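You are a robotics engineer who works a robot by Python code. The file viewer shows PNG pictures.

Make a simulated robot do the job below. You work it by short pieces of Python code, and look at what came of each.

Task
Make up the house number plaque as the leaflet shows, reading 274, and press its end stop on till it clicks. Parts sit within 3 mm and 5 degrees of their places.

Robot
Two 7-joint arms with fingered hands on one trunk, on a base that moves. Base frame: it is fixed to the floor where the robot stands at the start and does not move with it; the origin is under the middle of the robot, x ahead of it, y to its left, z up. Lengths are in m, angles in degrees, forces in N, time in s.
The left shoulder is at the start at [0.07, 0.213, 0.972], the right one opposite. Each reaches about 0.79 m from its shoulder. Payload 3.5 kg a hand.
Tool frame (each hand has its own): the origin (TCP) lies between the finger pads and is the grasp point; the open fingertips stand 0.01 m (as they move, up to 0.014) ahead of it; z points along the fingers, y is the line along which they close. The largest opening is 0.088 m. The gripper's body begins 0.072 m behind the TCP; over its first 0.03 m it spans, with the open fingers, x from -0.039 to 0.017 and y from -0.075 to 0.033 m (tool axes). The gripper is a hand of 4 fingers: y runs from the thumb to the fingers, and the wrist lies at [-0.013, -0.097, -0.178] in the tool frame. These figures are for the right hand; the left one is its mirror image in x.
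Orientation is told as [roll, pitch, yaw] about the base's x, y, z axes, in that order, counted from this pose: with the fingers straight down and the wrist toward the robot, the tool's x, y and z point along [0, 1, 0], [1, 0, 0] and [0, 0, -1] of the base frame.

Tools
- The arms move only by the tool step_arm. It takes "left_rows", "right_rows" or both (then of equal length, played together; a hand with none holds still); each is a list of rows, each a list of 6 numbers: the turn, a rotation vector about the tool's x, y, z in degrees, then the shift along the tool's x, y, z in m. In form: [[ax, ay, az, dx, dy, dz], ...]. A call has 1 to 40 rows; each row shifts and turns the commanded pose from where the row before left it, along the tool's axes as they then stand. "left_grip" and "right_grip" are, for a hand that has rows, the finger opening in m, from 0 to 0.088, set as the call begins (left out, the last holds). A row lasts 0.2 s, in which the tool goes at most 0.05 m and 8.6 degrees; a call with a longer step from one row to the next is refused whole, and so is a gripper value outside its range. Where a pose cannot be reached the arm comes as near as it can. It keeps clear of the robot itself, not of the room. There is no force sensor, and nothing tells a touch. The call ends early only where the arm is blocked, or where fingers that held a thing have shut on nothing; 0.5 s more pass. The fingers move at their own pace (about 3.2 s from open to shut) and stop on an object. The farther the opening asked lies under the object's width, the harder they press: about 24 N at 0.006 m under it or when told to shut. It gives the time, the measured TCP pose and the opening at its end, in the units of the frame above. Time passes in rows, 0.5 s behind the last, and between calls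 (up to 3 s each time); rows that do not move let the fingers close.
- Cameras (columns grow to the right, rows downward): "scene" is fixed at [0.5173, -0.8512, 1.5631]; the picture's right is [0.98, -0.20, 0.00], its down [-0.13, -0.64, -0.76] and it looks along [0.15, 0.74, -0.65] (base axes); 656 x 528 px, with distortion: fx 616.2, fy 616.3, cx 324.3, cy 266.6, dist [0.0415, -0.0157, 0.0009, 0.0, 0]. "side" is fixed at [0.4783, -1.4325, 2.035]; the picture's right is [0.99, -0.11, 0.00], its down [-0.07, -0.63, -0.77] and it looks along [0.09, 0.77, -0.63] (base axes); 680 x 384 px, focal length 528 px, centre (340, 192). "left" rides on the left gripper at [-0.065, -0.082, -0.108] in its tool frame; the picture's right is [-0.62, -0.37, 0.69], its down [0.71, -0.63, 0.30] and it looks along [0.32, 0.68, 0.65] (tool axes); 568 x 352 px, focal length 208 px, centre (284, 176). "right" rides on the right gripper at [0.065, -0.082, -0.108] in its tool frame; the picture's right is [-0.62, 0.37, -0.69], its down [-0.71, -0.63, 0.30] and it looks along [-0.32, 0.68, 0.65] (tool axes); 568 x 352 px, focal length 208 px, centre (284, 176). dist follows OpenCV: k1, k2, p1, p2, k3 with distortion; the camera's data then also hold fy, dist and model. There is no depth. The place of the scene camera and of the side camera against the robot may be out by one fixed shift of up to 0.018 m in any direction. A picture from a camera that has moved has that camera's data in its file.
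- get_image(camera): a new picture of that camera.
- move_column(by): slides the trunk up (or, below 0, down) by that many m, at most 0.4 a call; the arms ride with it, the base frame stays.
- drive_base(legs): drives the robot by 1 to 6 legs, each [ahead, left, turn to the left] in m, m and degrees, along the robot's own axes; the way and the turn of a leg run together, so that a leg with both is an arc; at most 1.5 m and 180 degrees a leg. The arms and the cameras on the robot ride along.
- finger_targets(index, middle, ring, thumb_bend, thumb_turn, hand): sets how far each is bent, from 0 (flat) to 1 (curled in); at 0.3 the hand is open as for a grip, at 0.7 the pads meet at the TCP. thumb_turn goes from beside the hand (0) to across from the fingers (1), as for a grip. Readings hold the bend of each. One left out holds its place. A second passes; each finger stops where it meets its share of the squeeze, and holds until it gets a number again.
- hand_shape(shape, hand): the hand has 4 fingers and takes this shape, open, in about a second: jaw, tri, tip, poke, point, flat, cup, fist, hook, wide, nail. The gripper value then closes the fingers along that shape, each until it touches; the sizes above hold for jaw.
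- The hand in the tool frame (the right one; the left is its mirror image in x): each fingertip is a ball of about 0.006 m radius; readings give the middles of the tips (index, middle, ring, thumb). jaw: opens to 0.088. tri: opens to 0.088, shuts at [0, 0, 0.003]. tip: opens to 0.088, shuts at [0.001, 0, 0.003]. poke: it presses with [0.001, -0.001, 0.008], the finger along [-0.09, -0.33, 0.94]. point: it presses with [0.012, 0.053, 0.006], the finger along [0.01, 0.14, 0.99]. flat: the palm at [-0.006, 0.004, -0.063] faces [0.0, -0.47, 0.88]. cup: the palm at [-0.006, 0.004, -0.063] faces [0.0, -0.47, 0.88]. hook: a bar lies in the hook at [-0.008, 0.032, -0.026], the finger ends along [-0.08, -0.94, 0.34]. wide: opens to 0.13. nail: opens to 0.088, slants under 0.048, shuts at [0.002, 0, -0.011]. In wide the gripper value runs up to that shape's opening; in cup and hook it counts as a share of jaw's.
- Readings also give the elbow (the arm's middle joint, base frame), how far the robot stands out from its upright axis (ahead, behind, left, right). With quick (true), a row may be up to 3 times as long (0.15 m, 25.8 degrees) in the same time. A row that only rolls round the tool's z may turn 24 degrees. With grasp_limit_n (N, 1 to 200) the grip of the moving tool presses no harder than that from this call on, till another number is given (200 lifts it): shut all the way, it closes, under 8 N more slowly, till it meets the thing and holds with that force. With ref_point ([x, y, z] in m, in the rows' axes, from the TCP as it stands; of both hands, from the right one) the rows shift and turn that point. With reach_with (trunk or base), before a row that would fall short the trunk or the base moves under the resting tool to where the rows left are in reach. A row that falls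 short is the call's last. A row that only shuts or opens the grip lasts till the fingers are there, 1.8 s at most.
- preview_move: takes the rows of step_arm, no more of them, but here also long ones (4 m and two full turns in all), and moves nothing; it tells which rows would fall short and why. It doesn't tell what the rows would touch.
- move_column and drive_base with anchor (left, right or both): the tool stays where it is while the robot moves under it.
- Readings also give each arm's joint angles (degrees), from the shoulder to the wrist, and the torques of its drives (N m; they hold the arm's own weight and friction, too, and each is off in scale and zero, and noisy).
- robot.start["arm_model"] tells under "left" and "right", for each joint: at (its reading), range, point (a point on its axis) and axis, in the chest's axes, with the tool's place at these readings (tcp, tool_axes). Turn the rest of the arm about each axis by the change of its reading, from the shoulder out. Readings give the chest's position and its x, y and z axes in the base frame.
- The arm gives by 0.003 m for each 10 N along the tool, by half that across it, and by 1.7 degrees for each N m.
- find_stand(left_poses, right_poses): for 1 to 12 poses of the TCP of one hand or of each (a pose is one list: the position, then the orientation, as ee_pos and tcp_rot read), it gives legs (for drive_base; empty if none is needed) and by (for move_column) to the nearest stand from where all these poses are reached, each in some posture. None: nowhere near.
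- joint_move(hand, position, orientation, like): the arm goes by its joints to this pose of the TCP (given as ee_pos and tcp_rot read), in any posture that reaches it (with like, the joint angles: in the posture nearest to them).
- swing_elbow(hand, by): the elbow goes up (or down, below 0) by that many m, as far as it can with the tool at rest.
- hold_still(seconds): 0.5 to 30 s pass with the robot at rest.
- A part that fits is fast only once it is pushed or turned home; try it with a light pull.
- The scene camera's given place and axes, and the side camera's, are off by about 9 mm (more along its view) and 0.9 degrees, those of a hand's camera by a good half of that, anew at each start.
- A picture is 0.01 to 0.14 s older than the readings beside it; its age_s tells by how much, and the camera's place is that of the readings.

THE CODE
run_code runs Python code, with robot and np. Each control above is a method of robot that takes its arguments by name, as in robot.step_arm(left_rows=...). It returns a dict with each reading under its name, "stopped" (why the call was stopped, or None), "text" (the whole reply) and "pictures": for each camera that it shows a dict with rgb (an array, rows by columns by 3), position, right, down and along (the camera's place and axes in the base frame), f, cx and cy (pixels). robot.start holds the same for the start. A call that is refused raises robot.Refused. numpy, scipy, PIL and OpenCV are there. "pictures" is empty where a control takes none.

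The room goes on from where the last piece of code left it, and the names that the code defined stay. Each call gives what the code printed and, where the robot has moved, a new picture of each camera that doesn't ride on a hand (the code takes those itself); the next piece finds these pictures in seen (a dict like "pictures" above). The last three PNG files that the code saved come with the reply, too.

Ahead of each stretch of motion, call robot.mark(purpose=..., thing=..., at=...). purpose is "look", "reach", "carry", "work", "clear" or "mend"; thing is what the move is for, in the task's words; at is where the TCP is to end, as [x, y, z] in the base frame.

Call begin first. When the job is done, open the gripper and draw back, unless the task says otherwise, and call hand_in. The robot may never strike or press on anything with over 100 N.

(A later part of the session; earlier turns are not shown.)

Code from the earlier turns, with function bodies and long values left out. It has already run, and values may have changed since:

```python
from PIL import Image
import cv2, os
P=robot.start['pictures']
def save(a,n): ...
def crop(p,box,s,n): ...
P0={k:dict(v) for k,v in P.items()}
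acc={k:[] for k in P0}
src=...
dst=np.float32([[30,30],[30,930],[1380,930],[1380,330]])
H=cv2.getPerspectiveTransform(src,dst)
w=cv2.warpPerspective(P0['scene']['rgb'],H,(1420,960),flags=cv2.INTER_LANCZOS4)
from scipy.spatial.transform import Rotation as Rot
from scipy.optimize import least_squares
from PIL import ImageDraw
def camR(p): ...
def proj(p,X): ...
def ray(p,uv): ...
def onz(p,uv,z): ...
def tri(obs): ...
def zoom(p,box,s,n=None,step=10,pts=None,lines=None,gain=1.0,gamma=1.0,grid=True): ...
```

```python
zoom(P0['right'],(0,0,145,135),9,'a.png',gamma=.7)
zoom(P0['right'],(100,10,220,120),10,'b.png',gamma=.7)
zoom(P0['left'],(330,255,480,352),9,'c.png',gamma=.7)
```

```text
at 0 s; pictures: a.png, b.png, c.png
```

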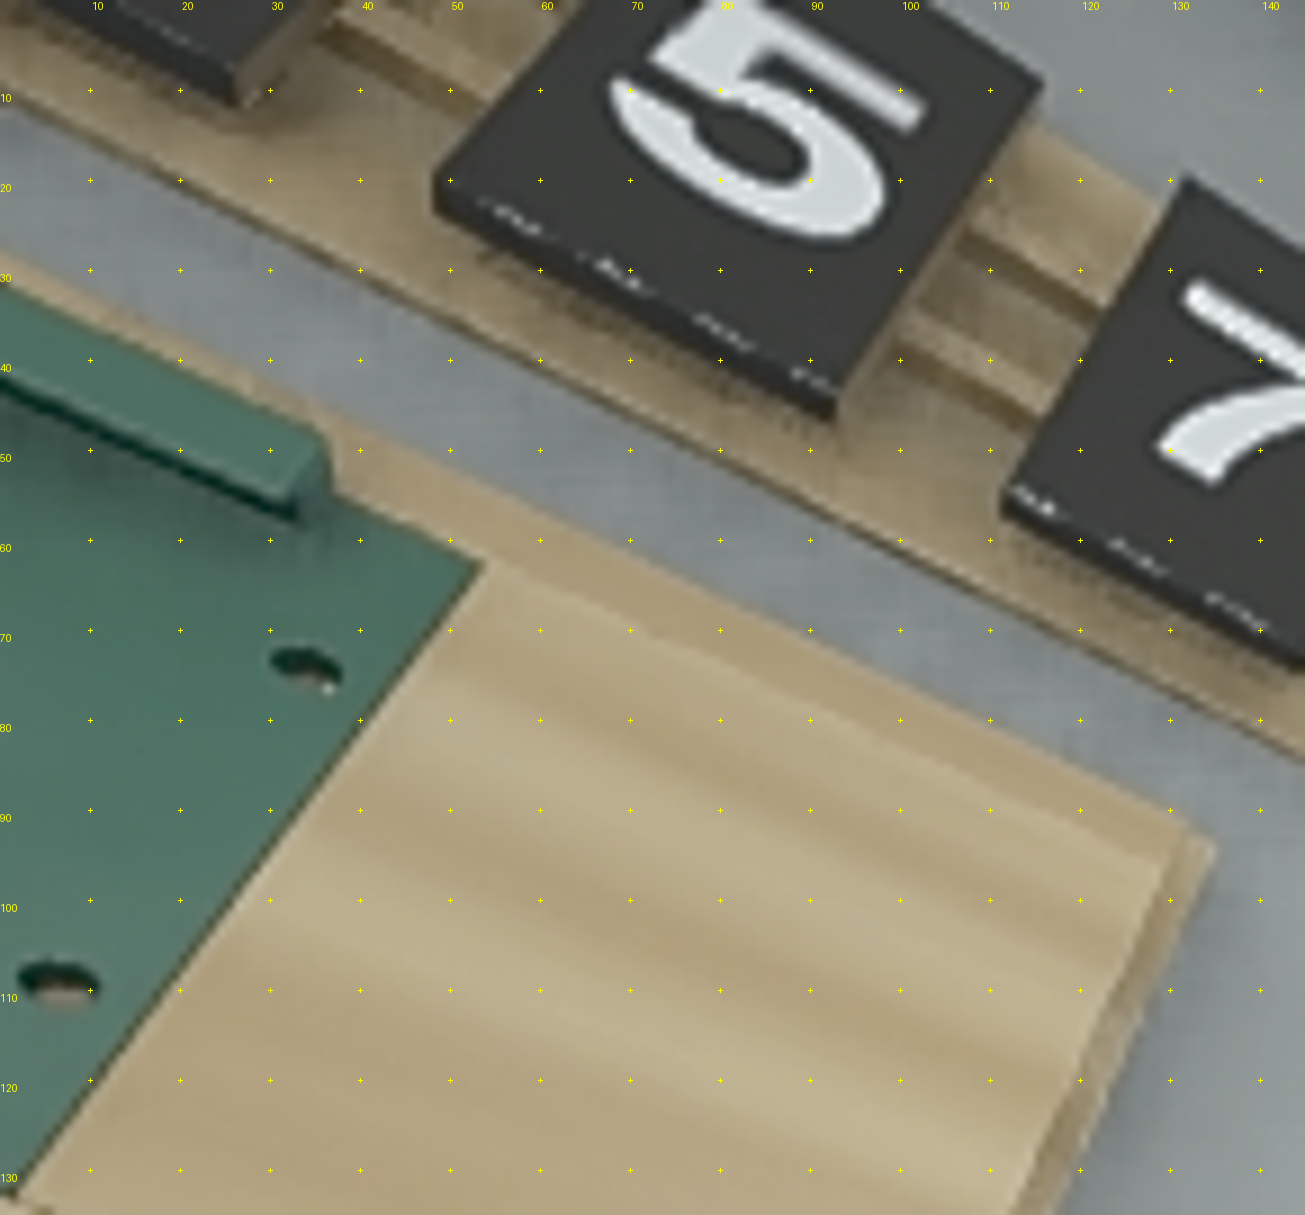

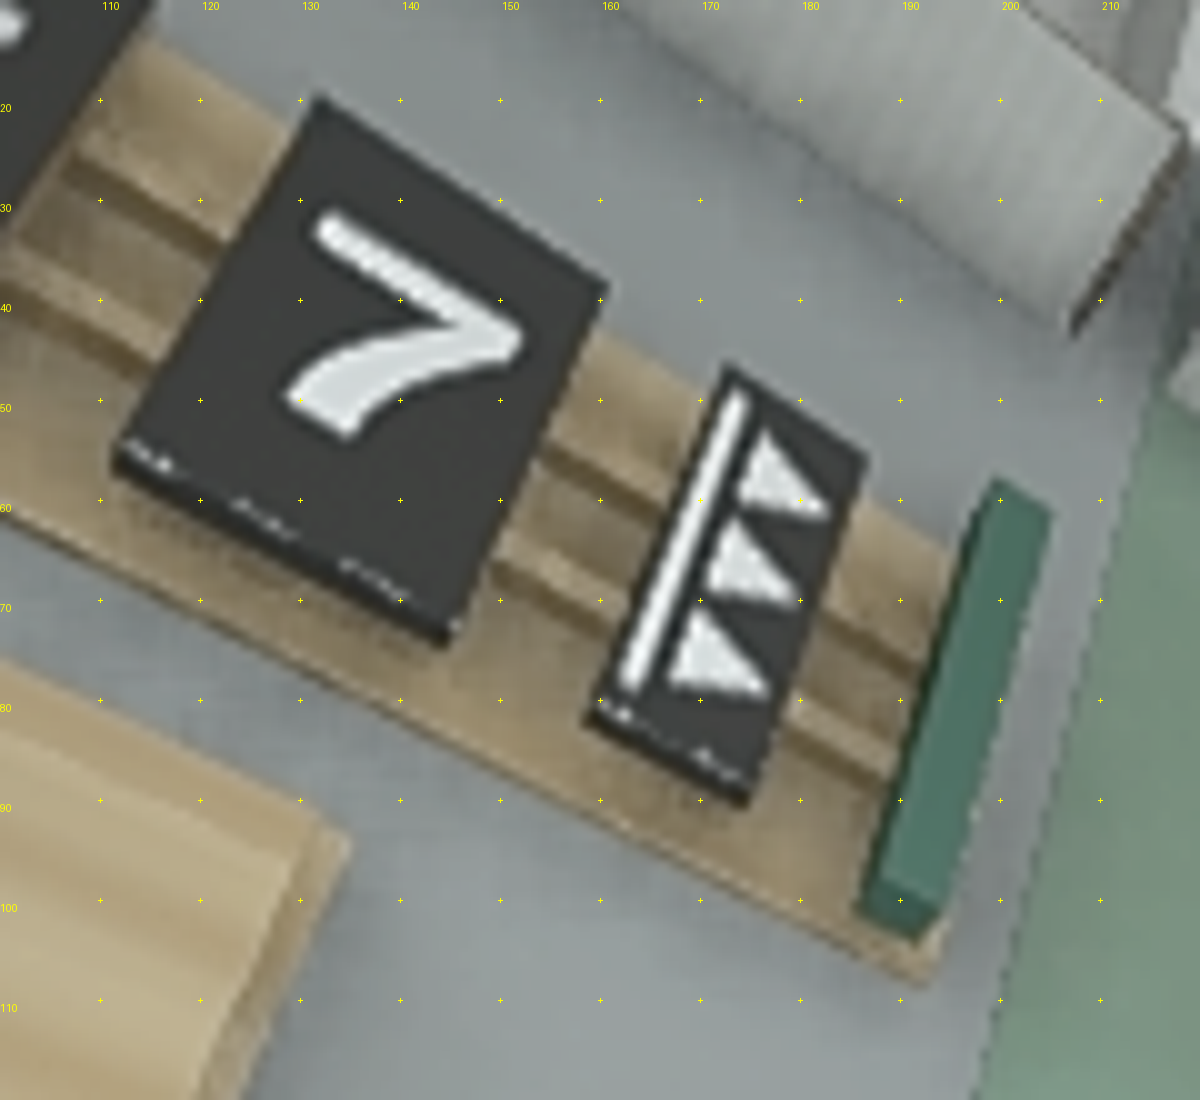

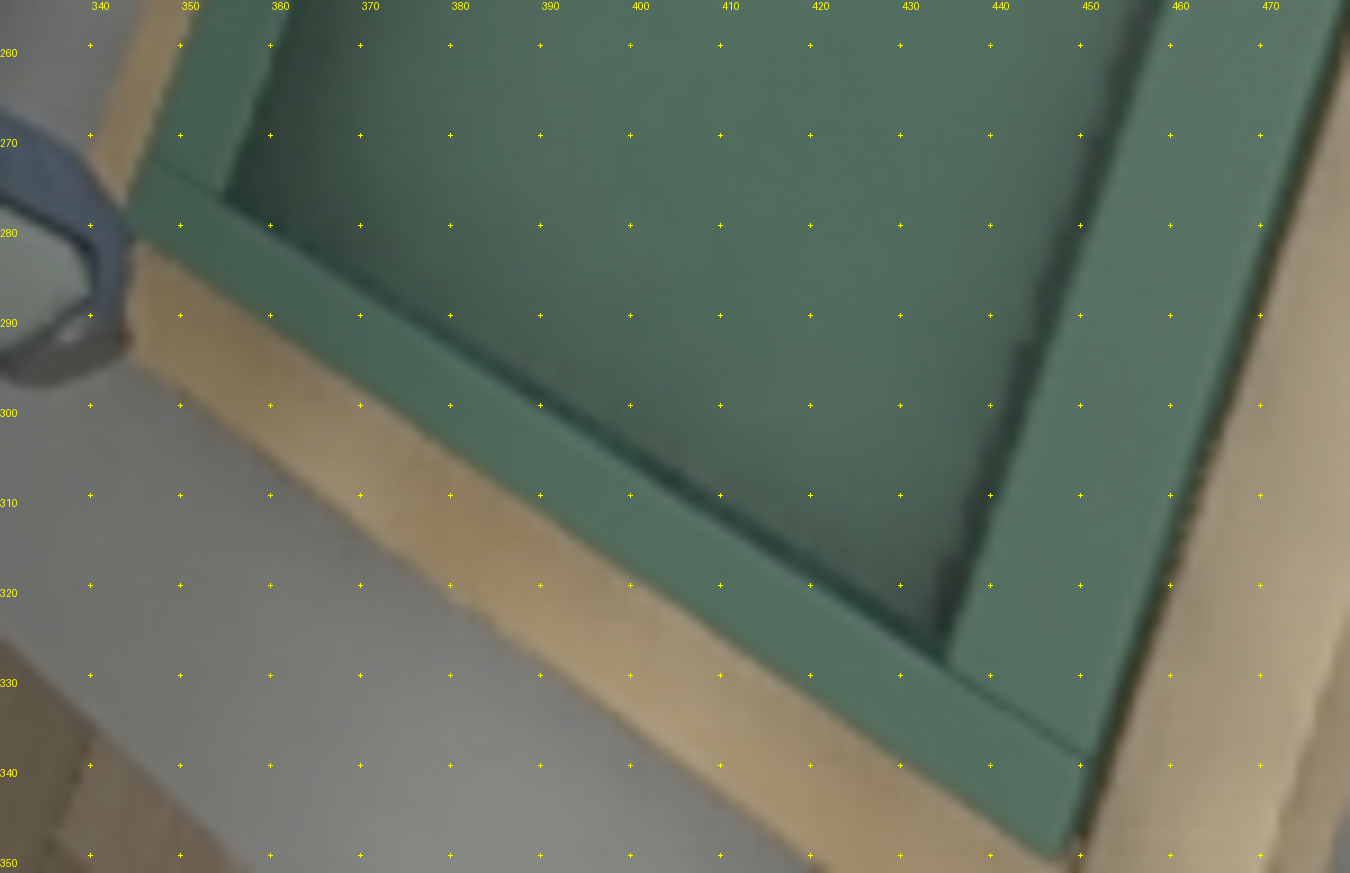

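```python
O={
'hF':dict(scene=(225.1,267.2),left=(423.6,132.8),right=(34.0,74.5)),
'hN':dict(scene=(197.7,280.9),left=(481.6,134.9),right=(6.6,109.5)),
'fF':dict(scene=(240.3,262.2),left=(402.3,127.3),right=(53.6,62.6)),
'fN':dict(scene=(185.5,290.3),left=(522.3,129.5),right=(2.2,133.0)),
'rFo':dict(scene=(234.7,253.7),left=(396.3,133.2),right=(36.0,48.3)),
'rFi':dict(scene=(229.5,256.3),left=(406.1,133.2),right=(32.0,55.8)),
'rNi':dict(scene=(186.5,277.8),left=(498.9,137.7)),
'rNo':dict(scene=(180.2,281.0),left=(517.3,138.3)),
'cFo':dict(scene=(175.5,202.7),left=(343.5,280.5)),
'cFi':dict(left=(354.7,277.3)),'cNi':dict(left=(435,328.7)),'cNo':dict(left=(447.5,351)),
'7FL':dict(scene=(319.5,238.7),left=(328.3,104.0),right=(131.8,19.2)),
'7FR':dict(scene=(336,250.5),left=(336.5,83.2),right=(161,38.5)),
'7NL':dict(scene=(280.3,259.5),left=(373.7,101),right=(111.2,54.5)),
'7NR':dict(scene=(296.3,273.5),left=(382,75),right=(145.5,72.7)),
'5FL':dict(scene=(296.8,222),left=(316,136.5)),
'5FR':dict(scene=(312,233.3),left=(324.3,115.2),right=(116,9.3)),
'5NL':dict(scene=(258,241.5),left=(358.5,140.3),right=(48.2,19.8)),
'5NR':dict(scene=(272.5,254.3),left=(367.7,113.8),right=(93,43.7)),
'2FL':dict(scene=(276.5,207),left=(303.8,168)),
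'2FR':dict(scene=(290.7,217.7),left=(312.2,146.2)),
'2NL':dict(scene=(238,225.3),left=(344,179)),
'2NR':dict(scene=(251.5,237.5),left=(354.3,151.7),right=(26,8)),
'1FL':dict(scene=(255.5,192),left=(290,202.7)),
'1FR':dict(scene=(269,202),left=(298.7,180.7)),
'1NL':dict(scene=(218,209),left=(328.5,220.7)),
'1NR':dict(scene=(230.7,220.3),left=(338.5,193.7)),
'4FL':dict(scene=(236.7,178)),'4FR':dict(scene=(249.7,187.5),left=(285.7,214.2)),
'4NL':dict(scene=(199.7,194.3)),'4NR':dict(scene=(212,204.7),left=(322.7,234.7)),
'AFL':dict(scene=(224.2,168.7)),'AFR':dict(scene=(231.5,174.5)),'ANL':dict(scene=(187,183.8)),'ANR':dict(scene=(194,190)),
'BFL':dict(scene=(343,255.8),left=(340.3,73),right=(172.7,46.2)),
'BFR':dict(scene=(353.3,263.7),left=(345.5,60.7),right=(187,55.8)),
'BNL':dict(scene=(303.3,277.8),left=(386.5,64),right=(158.7,79.7)),
'BNR':dict(scene=(313.3,286.7),left=(392.3,48.7),right=(175.3,88.7)),
'SFL':dict(scene=(365.8,264),left=(343,49.3),right=(199.7,57.7)),
'SFR':dict(scene=(370.7,268),left=(345.2,44.3),right=(205.3,61.2)),
'SNL':dict(scene=(317.2,292),left=(401.7,31.7),right=(187.3,97.3)),
'SNR':dict(scene=(321.8,296.2),left=(404.5,25),right=(194,100.7)),
'SNLb':dict(left=(404.3,38),right=(185.7,101.3)),
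'SNRb':dict(scene=(322,302),left=(407,31.5),right=(192,104.5)),
'jF':dict(scene=(273.7,283.2),left=(411.8,75.5),right=(131.5,91.2)),
'jN':dict(scene=(205.3,319.8),left=(566,52.3)),
'rack':dict(scene=(324.7,307.5),left=(409.3,33),right=(192.8,108)),
'boxT':dict(scene=(326.3,180.7),left=(304.3,45),right=(218.5,23.5)),
'boxB':dict(scene=(326.3,204.5),left=(319,62.5),right=(207.3,43.7)),
}
for k,o in O.items():
    if len(o)>1:
        X,e=tri([(P0[c],np.array(u)) for c,u in o.items()]); print(k,X,*e)
R0=np.array([[0,1,0],[1,0,0],[0,0,-1.]]).T
def Rtool(rpy): return Rot.from_euler('xyz',rpy,degrees=True).as_matrix()@R0
def rpy_of(R): return Rot.from_matrix(R@R0.T).as_euler('xyz',degrees=True)
def tips(r,h): return np.array(r[h+'_ee_pos'])+np.array(r[h+'_fingertips'])@Rtool(r[h+'_tcp_rot']).T
s0=robot.start
zoom(P0['left'],(235,140,360,305),7,'a.png',gamma=.6,pts=proj(P0['left'],tips(s0,'left')))
zoom(P0['right'],(210,145,340,325),7,'b.png',gamma=.6,pts=proj(P0['right'],tips(s0,'right')))
zoom(P0['scene'],(100,100,225,285),7,'c.png',gamma=.7,pts=np.vstack([proj(P0['scene'],tips(s0,h)) for h in('left','right')]))
for h in('left','right'):
    print(proj(P0[h],tips(s0,h)),proj(P0['scene'],tips(s0,h)))
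    Rt=Rtool(s0[h+'_tcp_rot']); print(Rt.T@(P0[h]['position']-s0[h+'_ee_pos']),Rt.T@camR(P0[h]))
print(s0['left_tcp_rot'],s0['left_ee_pos'])
```

```text
hF [0.5052 0.0548 0.7965] [-0.2  0.1] [1.6 1.1] [ 2.1 -1.4]
hN [0.4532 0.0255 0.7966] [0.1 0.1] [3.1 1.3] [ 2.4 -2. ]
fF [0.5348 0.0632 0.797 ] [-0.2  0.1] [1.2 0.9] [ 1.7 -1.2]
fN [0.4309 0.0039 0.7967] [0.3 0.1] [4.1 1.2] [ 1.9 -2. ]
rFo [0.5267 0.0764 0.8095] [-0.1 -0.2] [1.4 1. ] [ 2.1 -0.7]
rFi [0.516  0.0694 0.8095] [-0.2  0.2] [1.4 0.9] [ 1.8 -1.5]
rNi [0.4364 0.0247 0.8095] [ 1.  -0.5] [2.4 0.7]
rNo [0.425  0.0181 0.8095] [ 1.1 -0.5] [2.7 0.7]
cFo [0.4199 0.2654 0.8132] [ 0.3 -0.2] [0.5 0.3]
7FL [0.6961 0.1008 0.8008] [-0.5 -0. ] [-0.4  0.5] [1.1 0.6]
7FR [0.7212 0.0591 0.7993] [-0.4  0.2] [-0.5  0.2] [0.4 0.4]
7NL [0.6103 0.0531 0.7996] [-0.5  0.1] [0.2 0.6] [ 1.3 -0.3]
7NR [0.6358 0.0108 0.7982] [ 0.2 -0.8] [1.1 0.8] [0.9 0. ]
5FL [0.661  0.1626 0.8014] [-0.2  0.3] [-0.4 -0.1]
5FR [0.6847 0.1221 0.7996] [-0.5  0.2] [-0.4  0.4] [1.1 0.4]
5NL [0.5748 0.1164 0.8003] [-0.4 -0. ] [0.5 0.8] [ 1.9 -0.2]
5NR [0.5993 0.0742 0.7994] [ 0.2 -0.7] [1.  0.8] [1.2 0.1]
2FL [0.6272 0.2224 0.8022] [-0.2  0.4] [-0.4 -0.1]
2FR [0.6513 0.1812 0.8006] [-0.1  0.2] [-0.3 -0.1]
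2NL [0.5419 0.1765 0.8013] [ 0.1 -0.1] [0.2 0.1]
2NR [0.5642 0.1342 0.7997] [-0.2 -0.6] [0.9 1. ] [2.5 0.4]
1FL [0.5901 0.2867 0.8034] [-0.   0.1] [-0.1 -0. ]
1FR [0.6145 0.2466 0.801 ] [-0.   0.1] [-0.1 -0. ]
1NL [0.5055 0.2399 0.8027] [ 0.1 -0.1] [0.1 0. ]
1NR [0.5292 0.1991 0.8001] [ 0.3 -0.4] [0.6 0.2]
4FR [0.5795 0.3087 0.802 ] [-0.1  0.2] [-0.2 -0.1]
4NR [0.4946 0.2623 0.8006] [ 0.3 -0.4] [0.6 0.3]
BFL [0.7309 0.0392 0.8006] [-0.3  0.1] [-0.4  0.2] [0.4 0.3]
BFR [0.7454 0.0139 0.7994] [-0.3  0.1] [-0.6  0.1] [0.2 0.5]
BNL [ 0.6455 -0.0074  0.7996] [-0.1  0. ] [0.5 0.3] [ 0.4 -0.4]
BNR [ 0.66   -0.0332  0.7989] [ 0.2 -0.4] [0.6 0.4] [ 0.3 -0.1]
SFL [ 0.7657 -0.001   0.8072] [-0.4  0.3] [-0.4  0.2] [0.3 0.1]
SFR [ 0.7727 -0.0119  0.8061] [-0.2 -0. ] [-0.5  0.1] [0.1 0.5]
SNL [ 0.6621 -0.058   0.8066] [-0.2  0.2] [0.5 0.3] [ 0.4 -0.6]
SNR [ 0.6685 -0.0694  0.8061] [-0.  0.] [0.3 0.2] [ 0.2 -0.3]
SNLb [ 0.6644 -0.0591  0.7907] [0.3 0.2] [ 0.2 -0.2]
SNRb [ 0.6691 -0.0699  0.792 ] [0.2 0.1] [ 0.3 -0.2] [-0.2 -0.3]
jF [ 0.5902 -0.0064  0.7954] [-0.  -0.1] [1.1 0.6] [ 0.9 -0.7]
jN [ 0.4635 -0.0772  0.7968] [ 1.  -0.5] [2.7 0.2]
rack [ 0.673  -0.0744  0.7819] [0.1 0.1] [ 0.2 -0.1] [-0.1 -0.2]
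boxT [0.7079 0.0334 0.9364] [ 5.9 20.1] [  1.2 -25.8] [-23.5 -32.4]
boxB [0.707  0.032  0.8913] [ 5.4 17.3] [  4.  -22.7] [-22.9 -28.3]
[[272.7412 170.173 ]
 [262.6765 181.2566]
 [252.3974 191.1399]
 [326.1281 286.9976]] [[193.1525 146.0439]
 [193.325  142.15  ]
 [192.5925 137.6365]
 [137.6072 149.1949]]
[-0.0657 -0.0809 -0.1075] [[-0.6198  0.7154  0.3226]
 [-0.37   -0.6289  0.6838]
 [ 0.692   0.3045  0.6545]]
[[294.6672 169.4857]
 [304.2461 180.7449]
 [314.4106 190.4772]
 [240.9371 285.3015]] [[204.3787 256.7503]
 [205.6105 264.0088]
 [205.5007 269.2174]
 [125.276  268.622 ]]
[ 0.0653 -0.0816 -0.1088] [[-0.6207 -0.7148 -0.3223]
 [ 0.37   -0.6294  0.6833]
 [-0.6913  0.3048  0.6551]]
[0.0, 0.1, 0.1] [0.428, 0.1891, 0.9894]
at 0 s; pictures: a.png, b.png, c.png
```

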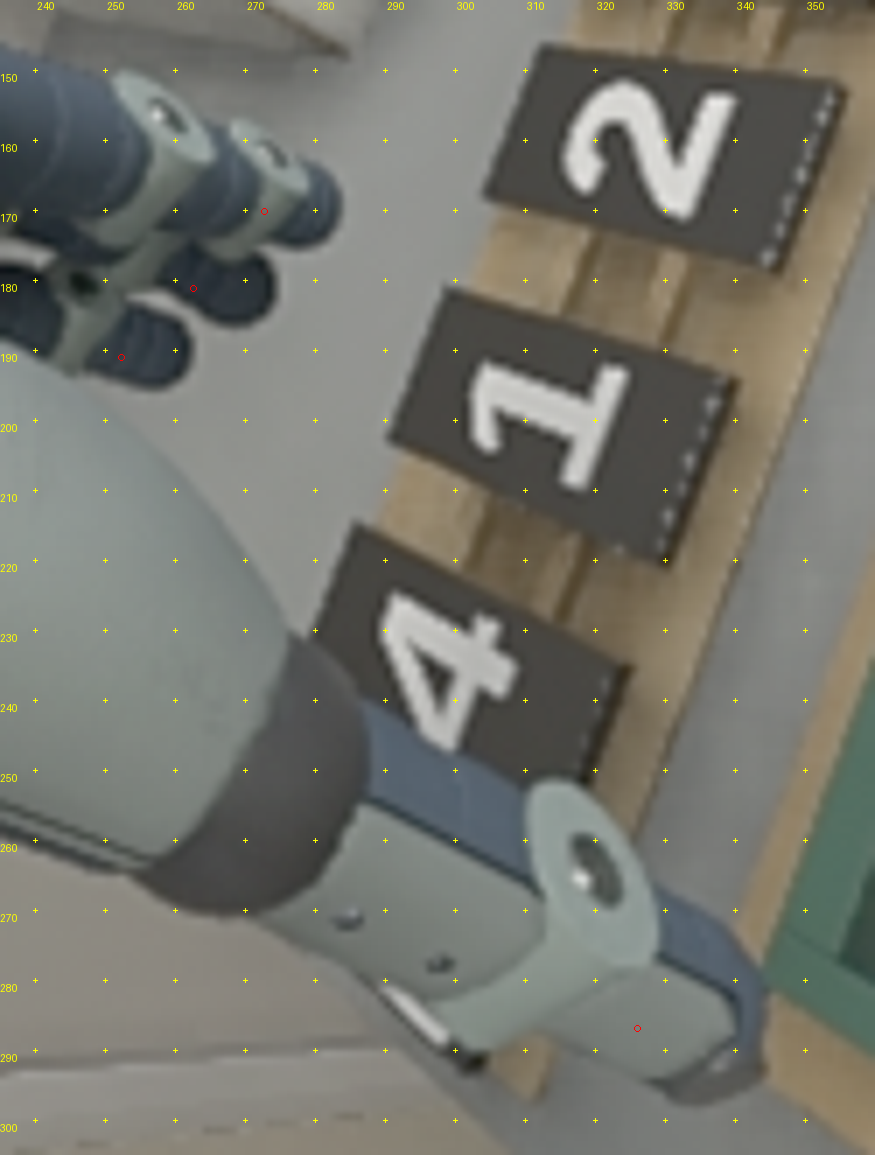

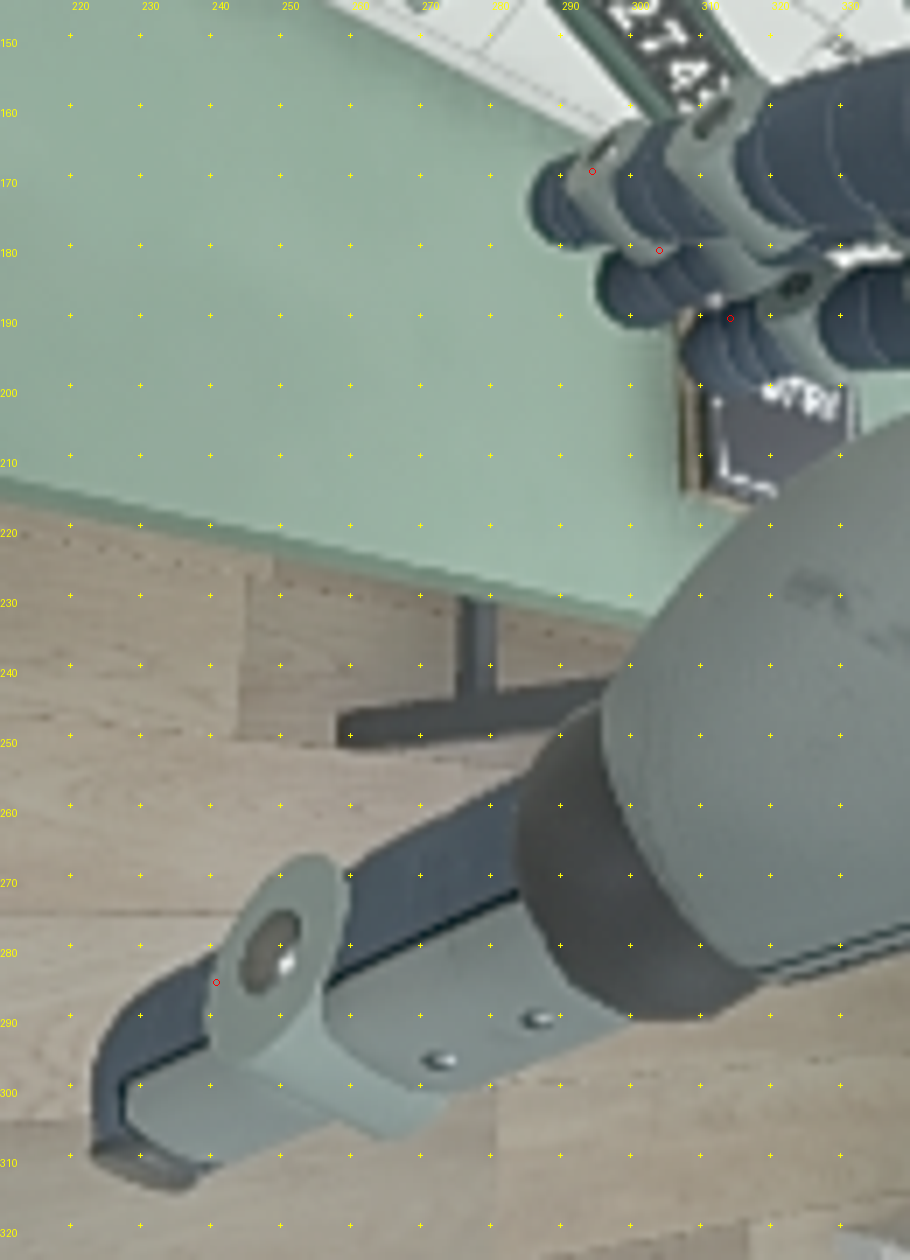

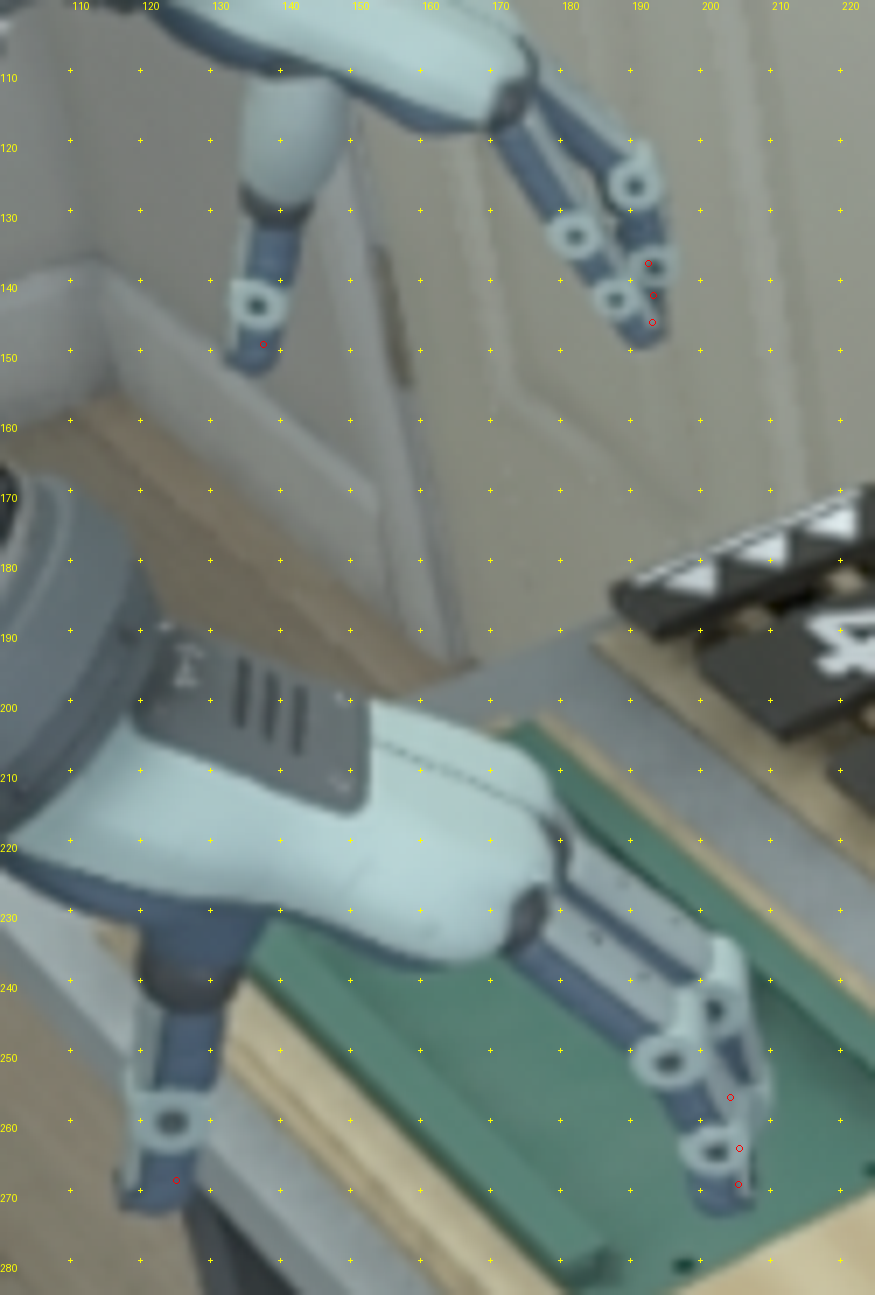

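```python
O.pop('boxT');O.pop('boxB')
for k in ['AFL','AFR','ANL','ANR','4FL','4NL']: print(k,onz(P0['scene'],O[k]['scene'],0.802))
for k in ['cFi','cNi','cNo']: print(k,onz(P0['left'],O[k]['left'],0.812))
for uv in [(97,226),(233,373),(372,522),(328,130)]: print('table',onz(P0['scene'],uv,0.78))
print('leg foot',onz(P0['scene'],(180,440),0),onz(P0['side'],(264,300),0))
print('base front',[onz(P0['side'],u,0.25) for u in [(251,320),(240,295),(215,280),(245,350)]])
print('leaflet',onz(P0['scene'],(356,339),0.78),onz(P0['scene'],(572,526),0.78),tri([(P0['scene'],np.array((433.5,178.5))),(P0['right'],np.array((316,3.5)))]))
print('box',onz(P0['scene'],(326.3,204.5),0.78),onz(P0['left'],(319,62.5),0.78))
Y=-60.7
poses=[[0.495,0.36,0.80,0,0,Y],[0.596,0.179,0.8,0,0,Y],[0.717,-0.035,0.8,0,0,Y],[0.717,-0.035,0.86,0,0,Y],[0.50,0.0,0.8,0,0,Y],[0.38,0.22,0.8,0,0,Y]]
print(robot.find_stand(left_poses=poses)['text'])
print(robot.find_stand(left_poses=poses+[[0.50,0.0,0.8,0,0,Y+180],[0.46,0.08,0.8,0,0,Y+180]])['text'])
print(robot.find_stand(left_poses=poses+[[0.695,0.0,0.8,0,0,Y+180]])['text'])
print(robot.find_stand(left_poses=poses,right_poses=[[0.695,0.0,0.8,0,0,Y],[0.50,0.0,0.8,0,0,Y+180],[0.46,0.08,0.8,0,0,Y+180]])['text'])
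AM=robot.start['arm_model']
def fk(h,q):
    m=AM[h];R=np.eye(3);t=np.zeros(3);pts=[]
    for i in range(7):
        a=np.array(m['axis'][i]);p=np.array(m['point'][i]);pts.append(R@p+t)
        Ri=Rot.from_rotvec(a/np.linalg.norm(a)*np.radians(q[i]-m['at'][i])).as_matrix()
        t=R@(p-Ri@p)+t;R=R@Ri
    return R@np.array(m['tcp'])+t,R@np.array(m['tool_axes']).T,np.array(pts)
def ik(h,pos,Rt,chest,q0=None,hd=0,n=6):
    m=AM[h];lo,hi=np.array(m['range']).T
    Rc=Rot.from_euler('z',hd,degrees=True).as_matrix()
    p=Rc.T@(np.array(pos)-chest);Rr=Rc.T@Rt
    def f(q):
        a,b,_=fk(h,q)
        return np.r_[(a-p)*1000,Rot.from_matrix(b@Rr.T).as_rotvec()*300,0.5*((q-(lo+hi)/2)/((hi-lo)/2))**3]
    best=None;rs=np.random.RandomState(0)
    for i in range(n):
        s=np.clip(q0 if q0 is not None else m['at'],lo+1,hi-1) if i==0 else rs.uniform(lo,hi)
        r=least_squares(f,s,bounds=(lo,hi),max_nfev=60)
        if best is None or r.cost<best.cost: best=r
    return best.x.round(0),np.linalg.norm(best.fun[:6]).round(1)
for ch in [(0.12,0,0.97),(0.15,0,1.1),(0.15,-0.08,1.15)]:
    print(ch)
    for p in poses+[[0.50,0.0,0.8,0,0,Y+180],[0.695,0.0,0.8,0,0,Y+180]]:
        print(p,ik('left',p[:3],Rtool(p[3:]),np.array(ch),n=2))
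```

```text
AFL [0.5303 0.3986 0.802 ]
AFR [0.5448 0.3705 0.802 ]
ANL [0.4443 0.3511 0.802 ]
ANR [0.4586 0.3231 0.802 ]
4FL [0.5551 0.3536 0.802 ]
4NL [0.4701 0.3037 0.802 ]
cFi [0.4158 0.2497 0.812 ]
cNi [0.3372 0.2054 0.812 ]
cNo [0.3201 0.2089 0.812 ]
table [0.2533 0.2595 0.78  ]
table [ 0.4983 -0.1907  0.78  ]
table [ 0.6559 -0.4746  0.78  ]
table [0.8107 0.5722 0.78  ]
leg foot [ 0.3074  0.2487 -0.    ] [0.2948 0.2491 0.    ]
base front [array([ 0.2641, -0.056 ,  0.25  ]), array([0.2146, 0.0814, 0.25  ]), array([0.1016, 0.1792, 0.25  ]), array([ 0.2434, -0.1972,  0.25  ])]
leaflet [ 0.7107 -0.1578  0.78  ] [ 0.9091 -0.5285  0.78  ] (array([ 0.8414, -0.0882,  1.0434]), [array([ 0. , -0.5]), array([-0.2,  0.5])])
box [0.7398 0.243  0.78  ] [0.8512 0.0342 0.78  ]
legs: [[0.15, -0.15, 0.0]]
by: 0.0
legs: [[0.15, -0.15, 0.0]]
by: 0.0
legs: [[0.15, -0.15, 0.0]]
by: 0.0
legs: [[0.3, -0.075, 0.0], [0.0, 0.0, 30.0]]
by: 0.2
(0.12, 0, 0.97)
[0.495, 0.36, 0.8, 0, 0, -60.7] (array([ 113.,   91.,   84.,  111.,   75.,  -28., -121.]), np.float64(0.0))
[0.596, 0.179, 0.8, 0, 0, -60.7] (array([121.,  56.,  62., 110.,  44., -18., -89.]), np.float64(0.0))
[0.717, -0.035, 0.8, 0, 0, -60.7] (array([110.,   8.,  62.,  66.,  34., -25., -75.]), np.float64(0.0))
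[0.717, -0.035, 0.86, 0, 0, -60.7] (array([117.,   7.,  61.,  64.,  36., -32., -73.]), np.float64(0.0))
[0.5, 0.0, 0.8, 0, 0, -60.7] (array([119.,  31.,  72., 129.,  43.,   5., -51.]), np.float64(0.0))
[0.38, 0.22, 0.8, 0, 0, -60.7] (array([142.,  95.,  61., 144.,  69., -25., -90.]), np.float64(44.2))
[0.5, 0.0, 0.8, 0, 0, 119.3] (array([130., -23.,  53.,  83.,  84., -63., 105.]), np.float64(22.6))
[0.695, 0.0, 0.8, 0, 0, 119.3] (array([118., -23.,  33.,  53.,  84., -58.,  80.]), np.float64(109.0))
(0.15, 0, 1.1)
[0.495, 0.36, 0.8, 0, 0, -60.7] (array([ 145.,   46.,  -33.,  116.,  -26.,  -23., -106.]), np.float64(0.0))
[0.596, 0.179, 0.8, 0, 0, -60.7] (array([106.,  57.,  52., 114.,  28.,  -3., -97.]), np.float64(0.0))
[0.717, -0.035, 0.8, 0, 0, -60.7] (array([ 96.,  11.,  62.,  72.,  28.,  -9., -80.]), np.float64(0.0))
[0.717, -0.035, 0.86, 0, 0, -60.7] (array([104.,  12.,  63.,  76.,  31., -13., -76.]), np.float64(0.0))
[0.5, 0.0, 0.8, 0, 0, -60.7] (array([ 98.,  29.,  63., 130.,  34.,  28., -65.]), np.float64(0.0))
[0.38, 0.22, 0.8, 0, 0, -60.7] (array([ 113.,  105.,   45.,  144.,   47.,    3., -120.]), np.float64(30.8))
[0.5, 0.0, 0.8, 0, 0, 119.3] (array([106., -23.,  55.,  81.,  84., -43., 117.]), np.float64(11.5))
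[0.695, 0.0, 0.8, 0, 0, 119.3] (array([101., -23.,  38.,  47.,  84., -44.,  86.]), np.float64(88.1))
(0.15, -0.08, 1.15)
[0.495, 0.36, 0.8, 0, 0, -60.7] (array([ 124.,   49.,  -35.,   93.,  -46.,  -30., -100.]), np.float64(0.0))
[0.596, 0.179, 0.8, 0, 0, -60.7] (array([118.,  46.,   9., 104.,  -8., -13., -96.]), np.float64(0.0))
[0.717, -0.035, 0.8, 0, 0, -60.7] (array([ 95.,  19.,  50.,  75.,  15., -12., -83.]), np.float64(0.0))
[0.717, -0.035, 0.86, 0, 0, -60.7] (array([102.,  22.,  53.,  81.,  21., -13., -81.]), np.float64(0.0))
[0.5, 0.0, 0.8, 0, 0, -60.7] (array([ 94.,  45.,  51., 129.,  19.,  26., -89.]), np.float64(0.0))
[0.38, 0.22, 0.8, 0, 0, -60.7] (array([ 123.,   42.,  -43.,  135.,  -49.,   -3., -126.]), np.float64(0.0))
[0.5, 0.0, 0.8, 0, 0, 119.3] (array([106., -18.,  41.,  93.,  66., -39., 125.]), np.float64(0.0))
[0.695, 0.0, 0.8, 0, 0, 119.3] (array([ 94., -23.,  17.,  44.,  71., -55.,  88.]), np.float64(53.6))
at 0 s; pictures: scene, side
```

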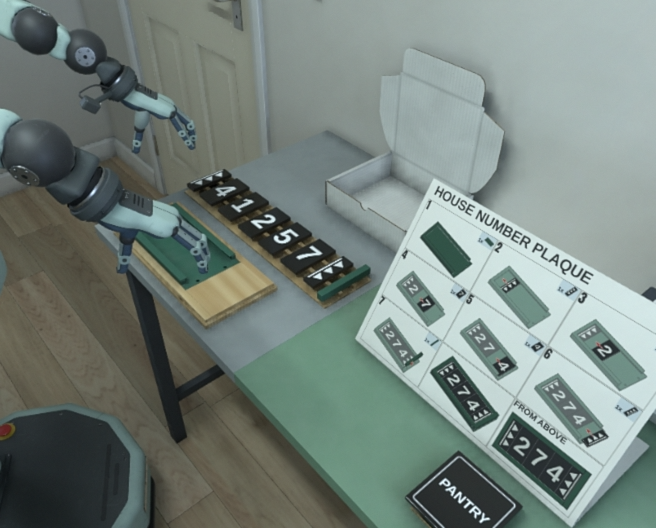

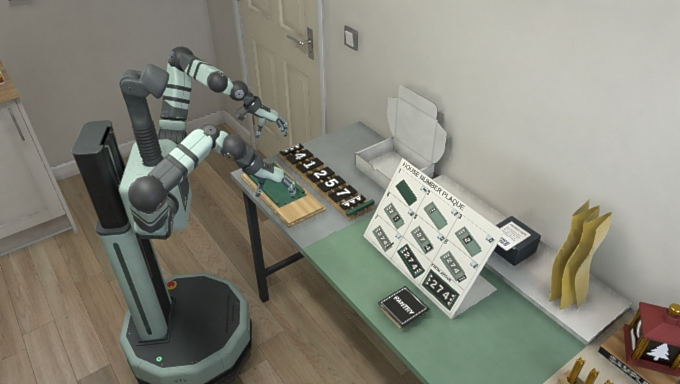

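```python
import time
t=time.time()
allp=[poses[0],poses[2],poses[4],poses[5],[0.6,0.0,0.86,0,0,Y+90],[0.50,0.0,0.8,0,0,Y+180],[0.46,0.08,0.8,0,0,Y+180]]
for ch,hd in [((0.04,-0.05,1.10),-25),((0.06,-0.08,1.12),-25),((0.08,-0.10,1.12),-18),((0.06,-0.08,0.97),-25)]:
    print(ch,hd)
    for p in allp:
        print('  ',p,*ik('left',p[:3],Rtool(p[3:]),np.array(ch),hd=hd,n=1,q0=[120,40,50,100,40,-20,-60 if p[5]<0 else 100]))
    Rz=Rot.from_euler('z',hd,degrees=True).as_matrix()
    pts=np.array([[0.49,-0.22,1.049],[0.47,-0.2,1.11],[0.338,-0.233,1.227],[0.354,-0.155,1.157],[0.13,-0.38,1.2]])-[0,0,.97]
    print(proj(P0['scene'],pts@Rz.T+ch).round(0).tolist())
print(time.time()-t)
```

```text
(0.04, -0.05, 1.1) -25
   [0.495, 0.36, 0.8, 0, 0, -60.7] [  86.  115.   79.   88.   56.  -34. -146.] 0.0
   [0.717, -0.035, 0.8, 0, 0, -60.7] [107.  42.  35.  73.  11. -20. -77.] 0.0
   [0.5, 0.0, 0.8, 0, 0, -60.7] [106.  78.  53. 130.  34.  17. -85.] 0.0
   [0.38, 0.22, 0.8, 0, 0, -60.7] [  79.  135.   74.  135.   39.  -13. -128.] 0.0
   [0.6, 0.0, 0.86, 0, 0, 29.299999999999997] [133.  11.  20. 115.  52.   4.  48.] 0.0
   [0.5, 0.0, 0.8, 0, 0, 119.3] [118.   3.  22.  97.  55. -48. 124.] 0.0
   [0.46, 0.08, 0.8, 0, 0, 119.3] [124.  14.  18. 116.  52. -35. 128.] 0.0
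[[87.0, 330.0], [59.0, 257.0], [-194.0, 125.0], [-52.0, 160.0], [-652.0, 244.0]]
(0.06, -0.08, 1.12) -25
   [0.495, 0.36, 0.8, 0, 0, -60.7] [  75.  115.   76.   84.   43.  -42. -146.] 0.0
   [0.717, -0.035, 0.8, 0, 0, -60.7] [105.  49.  38.  79.  13. -17. -83.] 0.0
   [0.5, 0.0, 0.8, 0, 0, -60.7] [ 97.  86.  58. 132.  32.  17. -94.] 0.0
   [0.38, 0.22, 0.8, 0, 0, -60.7] [  56.  132.   71.  131.   14.  -18. -133.] 0.0
   [0.6, 0.0, 0.86, 0, 0, 29.299999999999997] [132.  14.  17. 121.  51.  11.  51.] 0.0
   [0.5, 0.0, 0.8, 0, 0, 119.3] [117.   8.  22. 104.  54. -40. 128.] 0.0
   [0.46, 0.08, 0.8, 0, 0, 119.3] [122.  18.  16. 121.  50. -28. 130.] 0.0
[[104.0, 336.0], [74.0, 258.0], [-196.0, 116.0], [-44.0, 155.0], [-689.0, 245.0]]
(0.08, -0.1, 1.12) -18
   [0.495, 0.36, 0.8, 0, 0, -60.7] [  96.  108.   70.   79.   62.  -36. -157.] 0.0
   [0.717, -0.035, 0.8, 0, 0, -60.7] [106.  40.  33.  79.   7. -18. -79.] 0.0
   [0.5, 0.0, 0.8, 0, 0, -60.7] [ 99.  79.  55. 132.  30.  17. -94.] 0.0
   [0.38, 0.22, 0.8, 0, 0, -60.7] [  74.  130.   72.  130.   35.  -17. -136.] 0.0
   [0.6, 0.0, 0.86, 0, 0, 29.299999999999997] [130.  11.  24. 121.  53.  12.  50.] 0.0
   [0.5, 0.0, 0.8, 0, 0, 119.3] [116.   3.  27. 104.  56. -40. 127.] 0.0
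   [0.46, 0.08, 0.8, 0, 0, 119.3] [120.  13.  21. 121.  52. -27. 129.] 0.0
[[188.0, 303.0], [160.0, 229.0], [-84.0, 102.0], [30.0, 141.0], [-594.0, 253.0]]
(0.06, -0.08, 0.97) -25
   [0.495, 0.36, 0.8, 0, 0, -60.7] [ 170.   69.  -33.   45.   78.  -83. -172.] 70.0
   [0.717, -0.035, 0.8, 0, 0, -60.7] [122.  54.  51.  83.  41. -22. -87.] 0.0
   [0.5, 0.0, 0.8, 0, 0, -60.7] [119.  88.  80. 140.  66.  -3. -69.] 0.0
   [0.38, 0.22, 0.8, 0, 0, -60.7] [170.  90.  35. 144.  84. -15. -70.] 188.8
   [0.6, 0.0, 0.86, 0, 0, 29.299999999999997] [157.  18.  22. 122.  58. -10.  37.] 0.0
   [0.5, 0.0, 0.8, 0, 0, 119.3] [142.   4.  20. 111.  57. -59. 119.] 0.0
   [0.46, 0.08, 0.8, 0, 0, 119.3] [151.  14.  14. 129.  56. -49. 120.] 0.0
[[140.0, 444.0], [117.0, 383.0], [-90.0, 291.0], [18.0, 293.0], [-486.0, 412.0]]
1.322873592376709
at 0 s; pictures: none, as the robot has not moved
```

```python
for ch,hd in [((0.03,-0.025,1.12),-23)]:
    for p in allp:
        print('  ',p,*ik('left',p[:3],Rtool(p[3:]),np.array(ch),hd=hd,n=1,q0=[120,40,50,100,40,-20,-60 if p[5]<0 else 100]))
V={0:dict(r={k:v for k,v in s0.items() if k not in('pictures','arm_model')},**P0)}
def snap(r,cams=('left','scene'),n=3):
    d=dict(r={k:v for k,v in r.items() if k!='pictures'})
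    for c in cams:
        ims=[robot.get_image(camera=c)['pictures'][c] for i in range(n)]
        p=dict(ims[-1]); p['rgb']=np.mean([q['rgb'].astype(float) for q in ims],axis=0).round().astype(np.uint8); d[c]=p
    k=max(V)+1; V[k]=d; return k
robot.mark(purpose='reach',thing='stand for the plaque and its tiles',at=[0.50,-0.02,0.99])
r=robot.drive_base(legs=[[0.035,-0.019,-23]])
print(r['text']); snap(r,('left','scene','right'))
r=robot.move_column(by=0.15,anchor='left')
print(r['text']); k=snap(r,('left','scene','right','side'))
zoom(V[k]['left'],(0,0,568,352),2,'a.png',grid=False)
```

```text
[0.495, 0.36, 0.8, 0, 0, -60.7] [  91.  110.   72.   91.   51.  -30. -142.] 0.0
   [0.717, -0.035, 0.8, 0, 0, -60.7] [102.  31.  31.  63.   3. -23. -69.] 0.0
   [0.5, 0.0, 0.8, 0, 0, -60.7] [102.  66.  53. 124.  28.  18. -83.] 0.0
   [0.38, 0.22, 0.8, 0, 0, -60.7] [  65.  122.   75.  136.   23.   -6. -123.] 0.0
   [0.6, 0.0, 0.86, 0, 0, 29.299999999999997] [126.   7.  24. 106.  54.   3.  47.] 0.0
   [0.5, 0.0, 0.8, 0, 0, 119.3] [111.  -4.  23.  85.  57. -52. 121.] 0.0
   [0.46, 0.08, 0.8, 0, 0, 119.3] [117.   9.  22. 107.  53. -38. 128.] 0.0
time: 1.8
left_ee_pos: [0.4985, -0.0189, 0.9886]
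left_tcp_rot: [0.0, 0.1, -23.0]
left_opening: 0.0879
left_shape: jaw
left_bend: [0.3, 0.3, 0.3, 0.3, 0.97]
left_fingertips: [[-0.0051, 0.0491, 0.0022], [0.0093, 0.05, 0.0022], [0.0224, 0.0495, -0.0001], [-0.0002, -0.05, 0.0008]]
left_joint angles: [169.8, 36.9, 48.4, 122.0, 61.7, -21.3, -11.9]
left_joint torques: [6.23, -3.46, 3.62, -5.0, -0.3, 0.5, -0.05]
left_elbow: [0.2999, 0.2674, 1.2113]
right_ee_pos: [0.3448, -0.3984, 1.0508]
right_tcp_rot: [0.0, 0.2, -23.0]
right_opening: 0.0878
right_shape: jaw
right_bend: [0.3, 0.3, 0.3, 0.3, 0.97]
right_fingertips: [[0.0051, 0.0493, 0.0018], [-0.0093, 0.0501, 0.0023], [-0.0223, 0.0496, 0.0], [0.0, -0.05, 0.001]]
right_joint angles: [169.8, 39.1, 53.0, 108.4, 72.8, -27.9, -27.1]
right_joint torques: [8.1, -2.99, 4.67, -4.25, -0.28, 0.47, 0.02]
right_elbow: [0.0007, -0.4274, 1.2052]
trunk travel left (down, up): [-0.535, 0.305]
robot x, y, heading: [0.0301, -0.0252, -23.0]
stands out: [0.499, 0.265, 0.448, 0.456]
chest position: [0.0325, -0.024, 0.9712]
chest axes: [[0.9202, -0.3914, -0.0017], [0.3914, 0.9202, -0.0004], [0.0017, -0.0003, 1.0]]
time: 4.5
left_ee_pos: [0.4989, -0.0189, 0.9881]
left_tcp_rot: [0.0, 0.1, -23.0]
left_opening: 0.0879
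left_shape: jaw
left_bend: [0.3, 0.3, 0.3, 0.3, 0.97]
left_fingertips: [[-0.0051, 0.0491, 0.0022], [0.0093, 0.05, 0.0022], [0.0224, 0.0495, -0.0001], [-0.0002, -0.05, 0.0008]]
left_joint angles: [152.5, 38.3, 41.8, 137.6, 53.9, 7.9, -1.8]
left_joint torques: [9.11, -3.13, 4.28, -2.98, 0.03, 0.33, 0.02]
left_elbow: [0.3647, 0.2459, 1.3284]
right_ee_pos: [0.3457, -0.3995, 1.1998]
right_tcp_rot: [0.0, 0.2, -23.0]
right_opening: 0.0878
right_shape: jaw
right_bend: [0.3, 0.3, 0.3, 0.3, 0.97]
right_fingertips: [[0.0051, 0.0493, 0.0018], [-0.0093, 0.0501, 0.0023], [-0.0223, 0.0496, 0.0], [0.0, -0.05, 0.001]]
right_joint angles: [169.8, 39.1, 53.0, 108.3, 72.8, -28.0, -27.1]
right_joint torques: [9.46, -3.07, 4.75, -4.21, -0.2, 0.29, 0.03]
right_elbow: [-0.0006, -0.4278, 1.3603]
trunk travel left (down, up): [-0.685, 0.155]
robot x, y, heading: [0.0301, -0.0252, -23.0]
stands out: [0.5, 0.265, 0.456, 0.456]
chest position: [0.0328, -0.0265, 1.1196]
chest axes: [[0.9203, -0.3912, -0.0022], [0.3912, 0.9203, 0.0], [0.002, -0.0008, 1.0]]
at 4 s; pictures: scene, side, a.png
```

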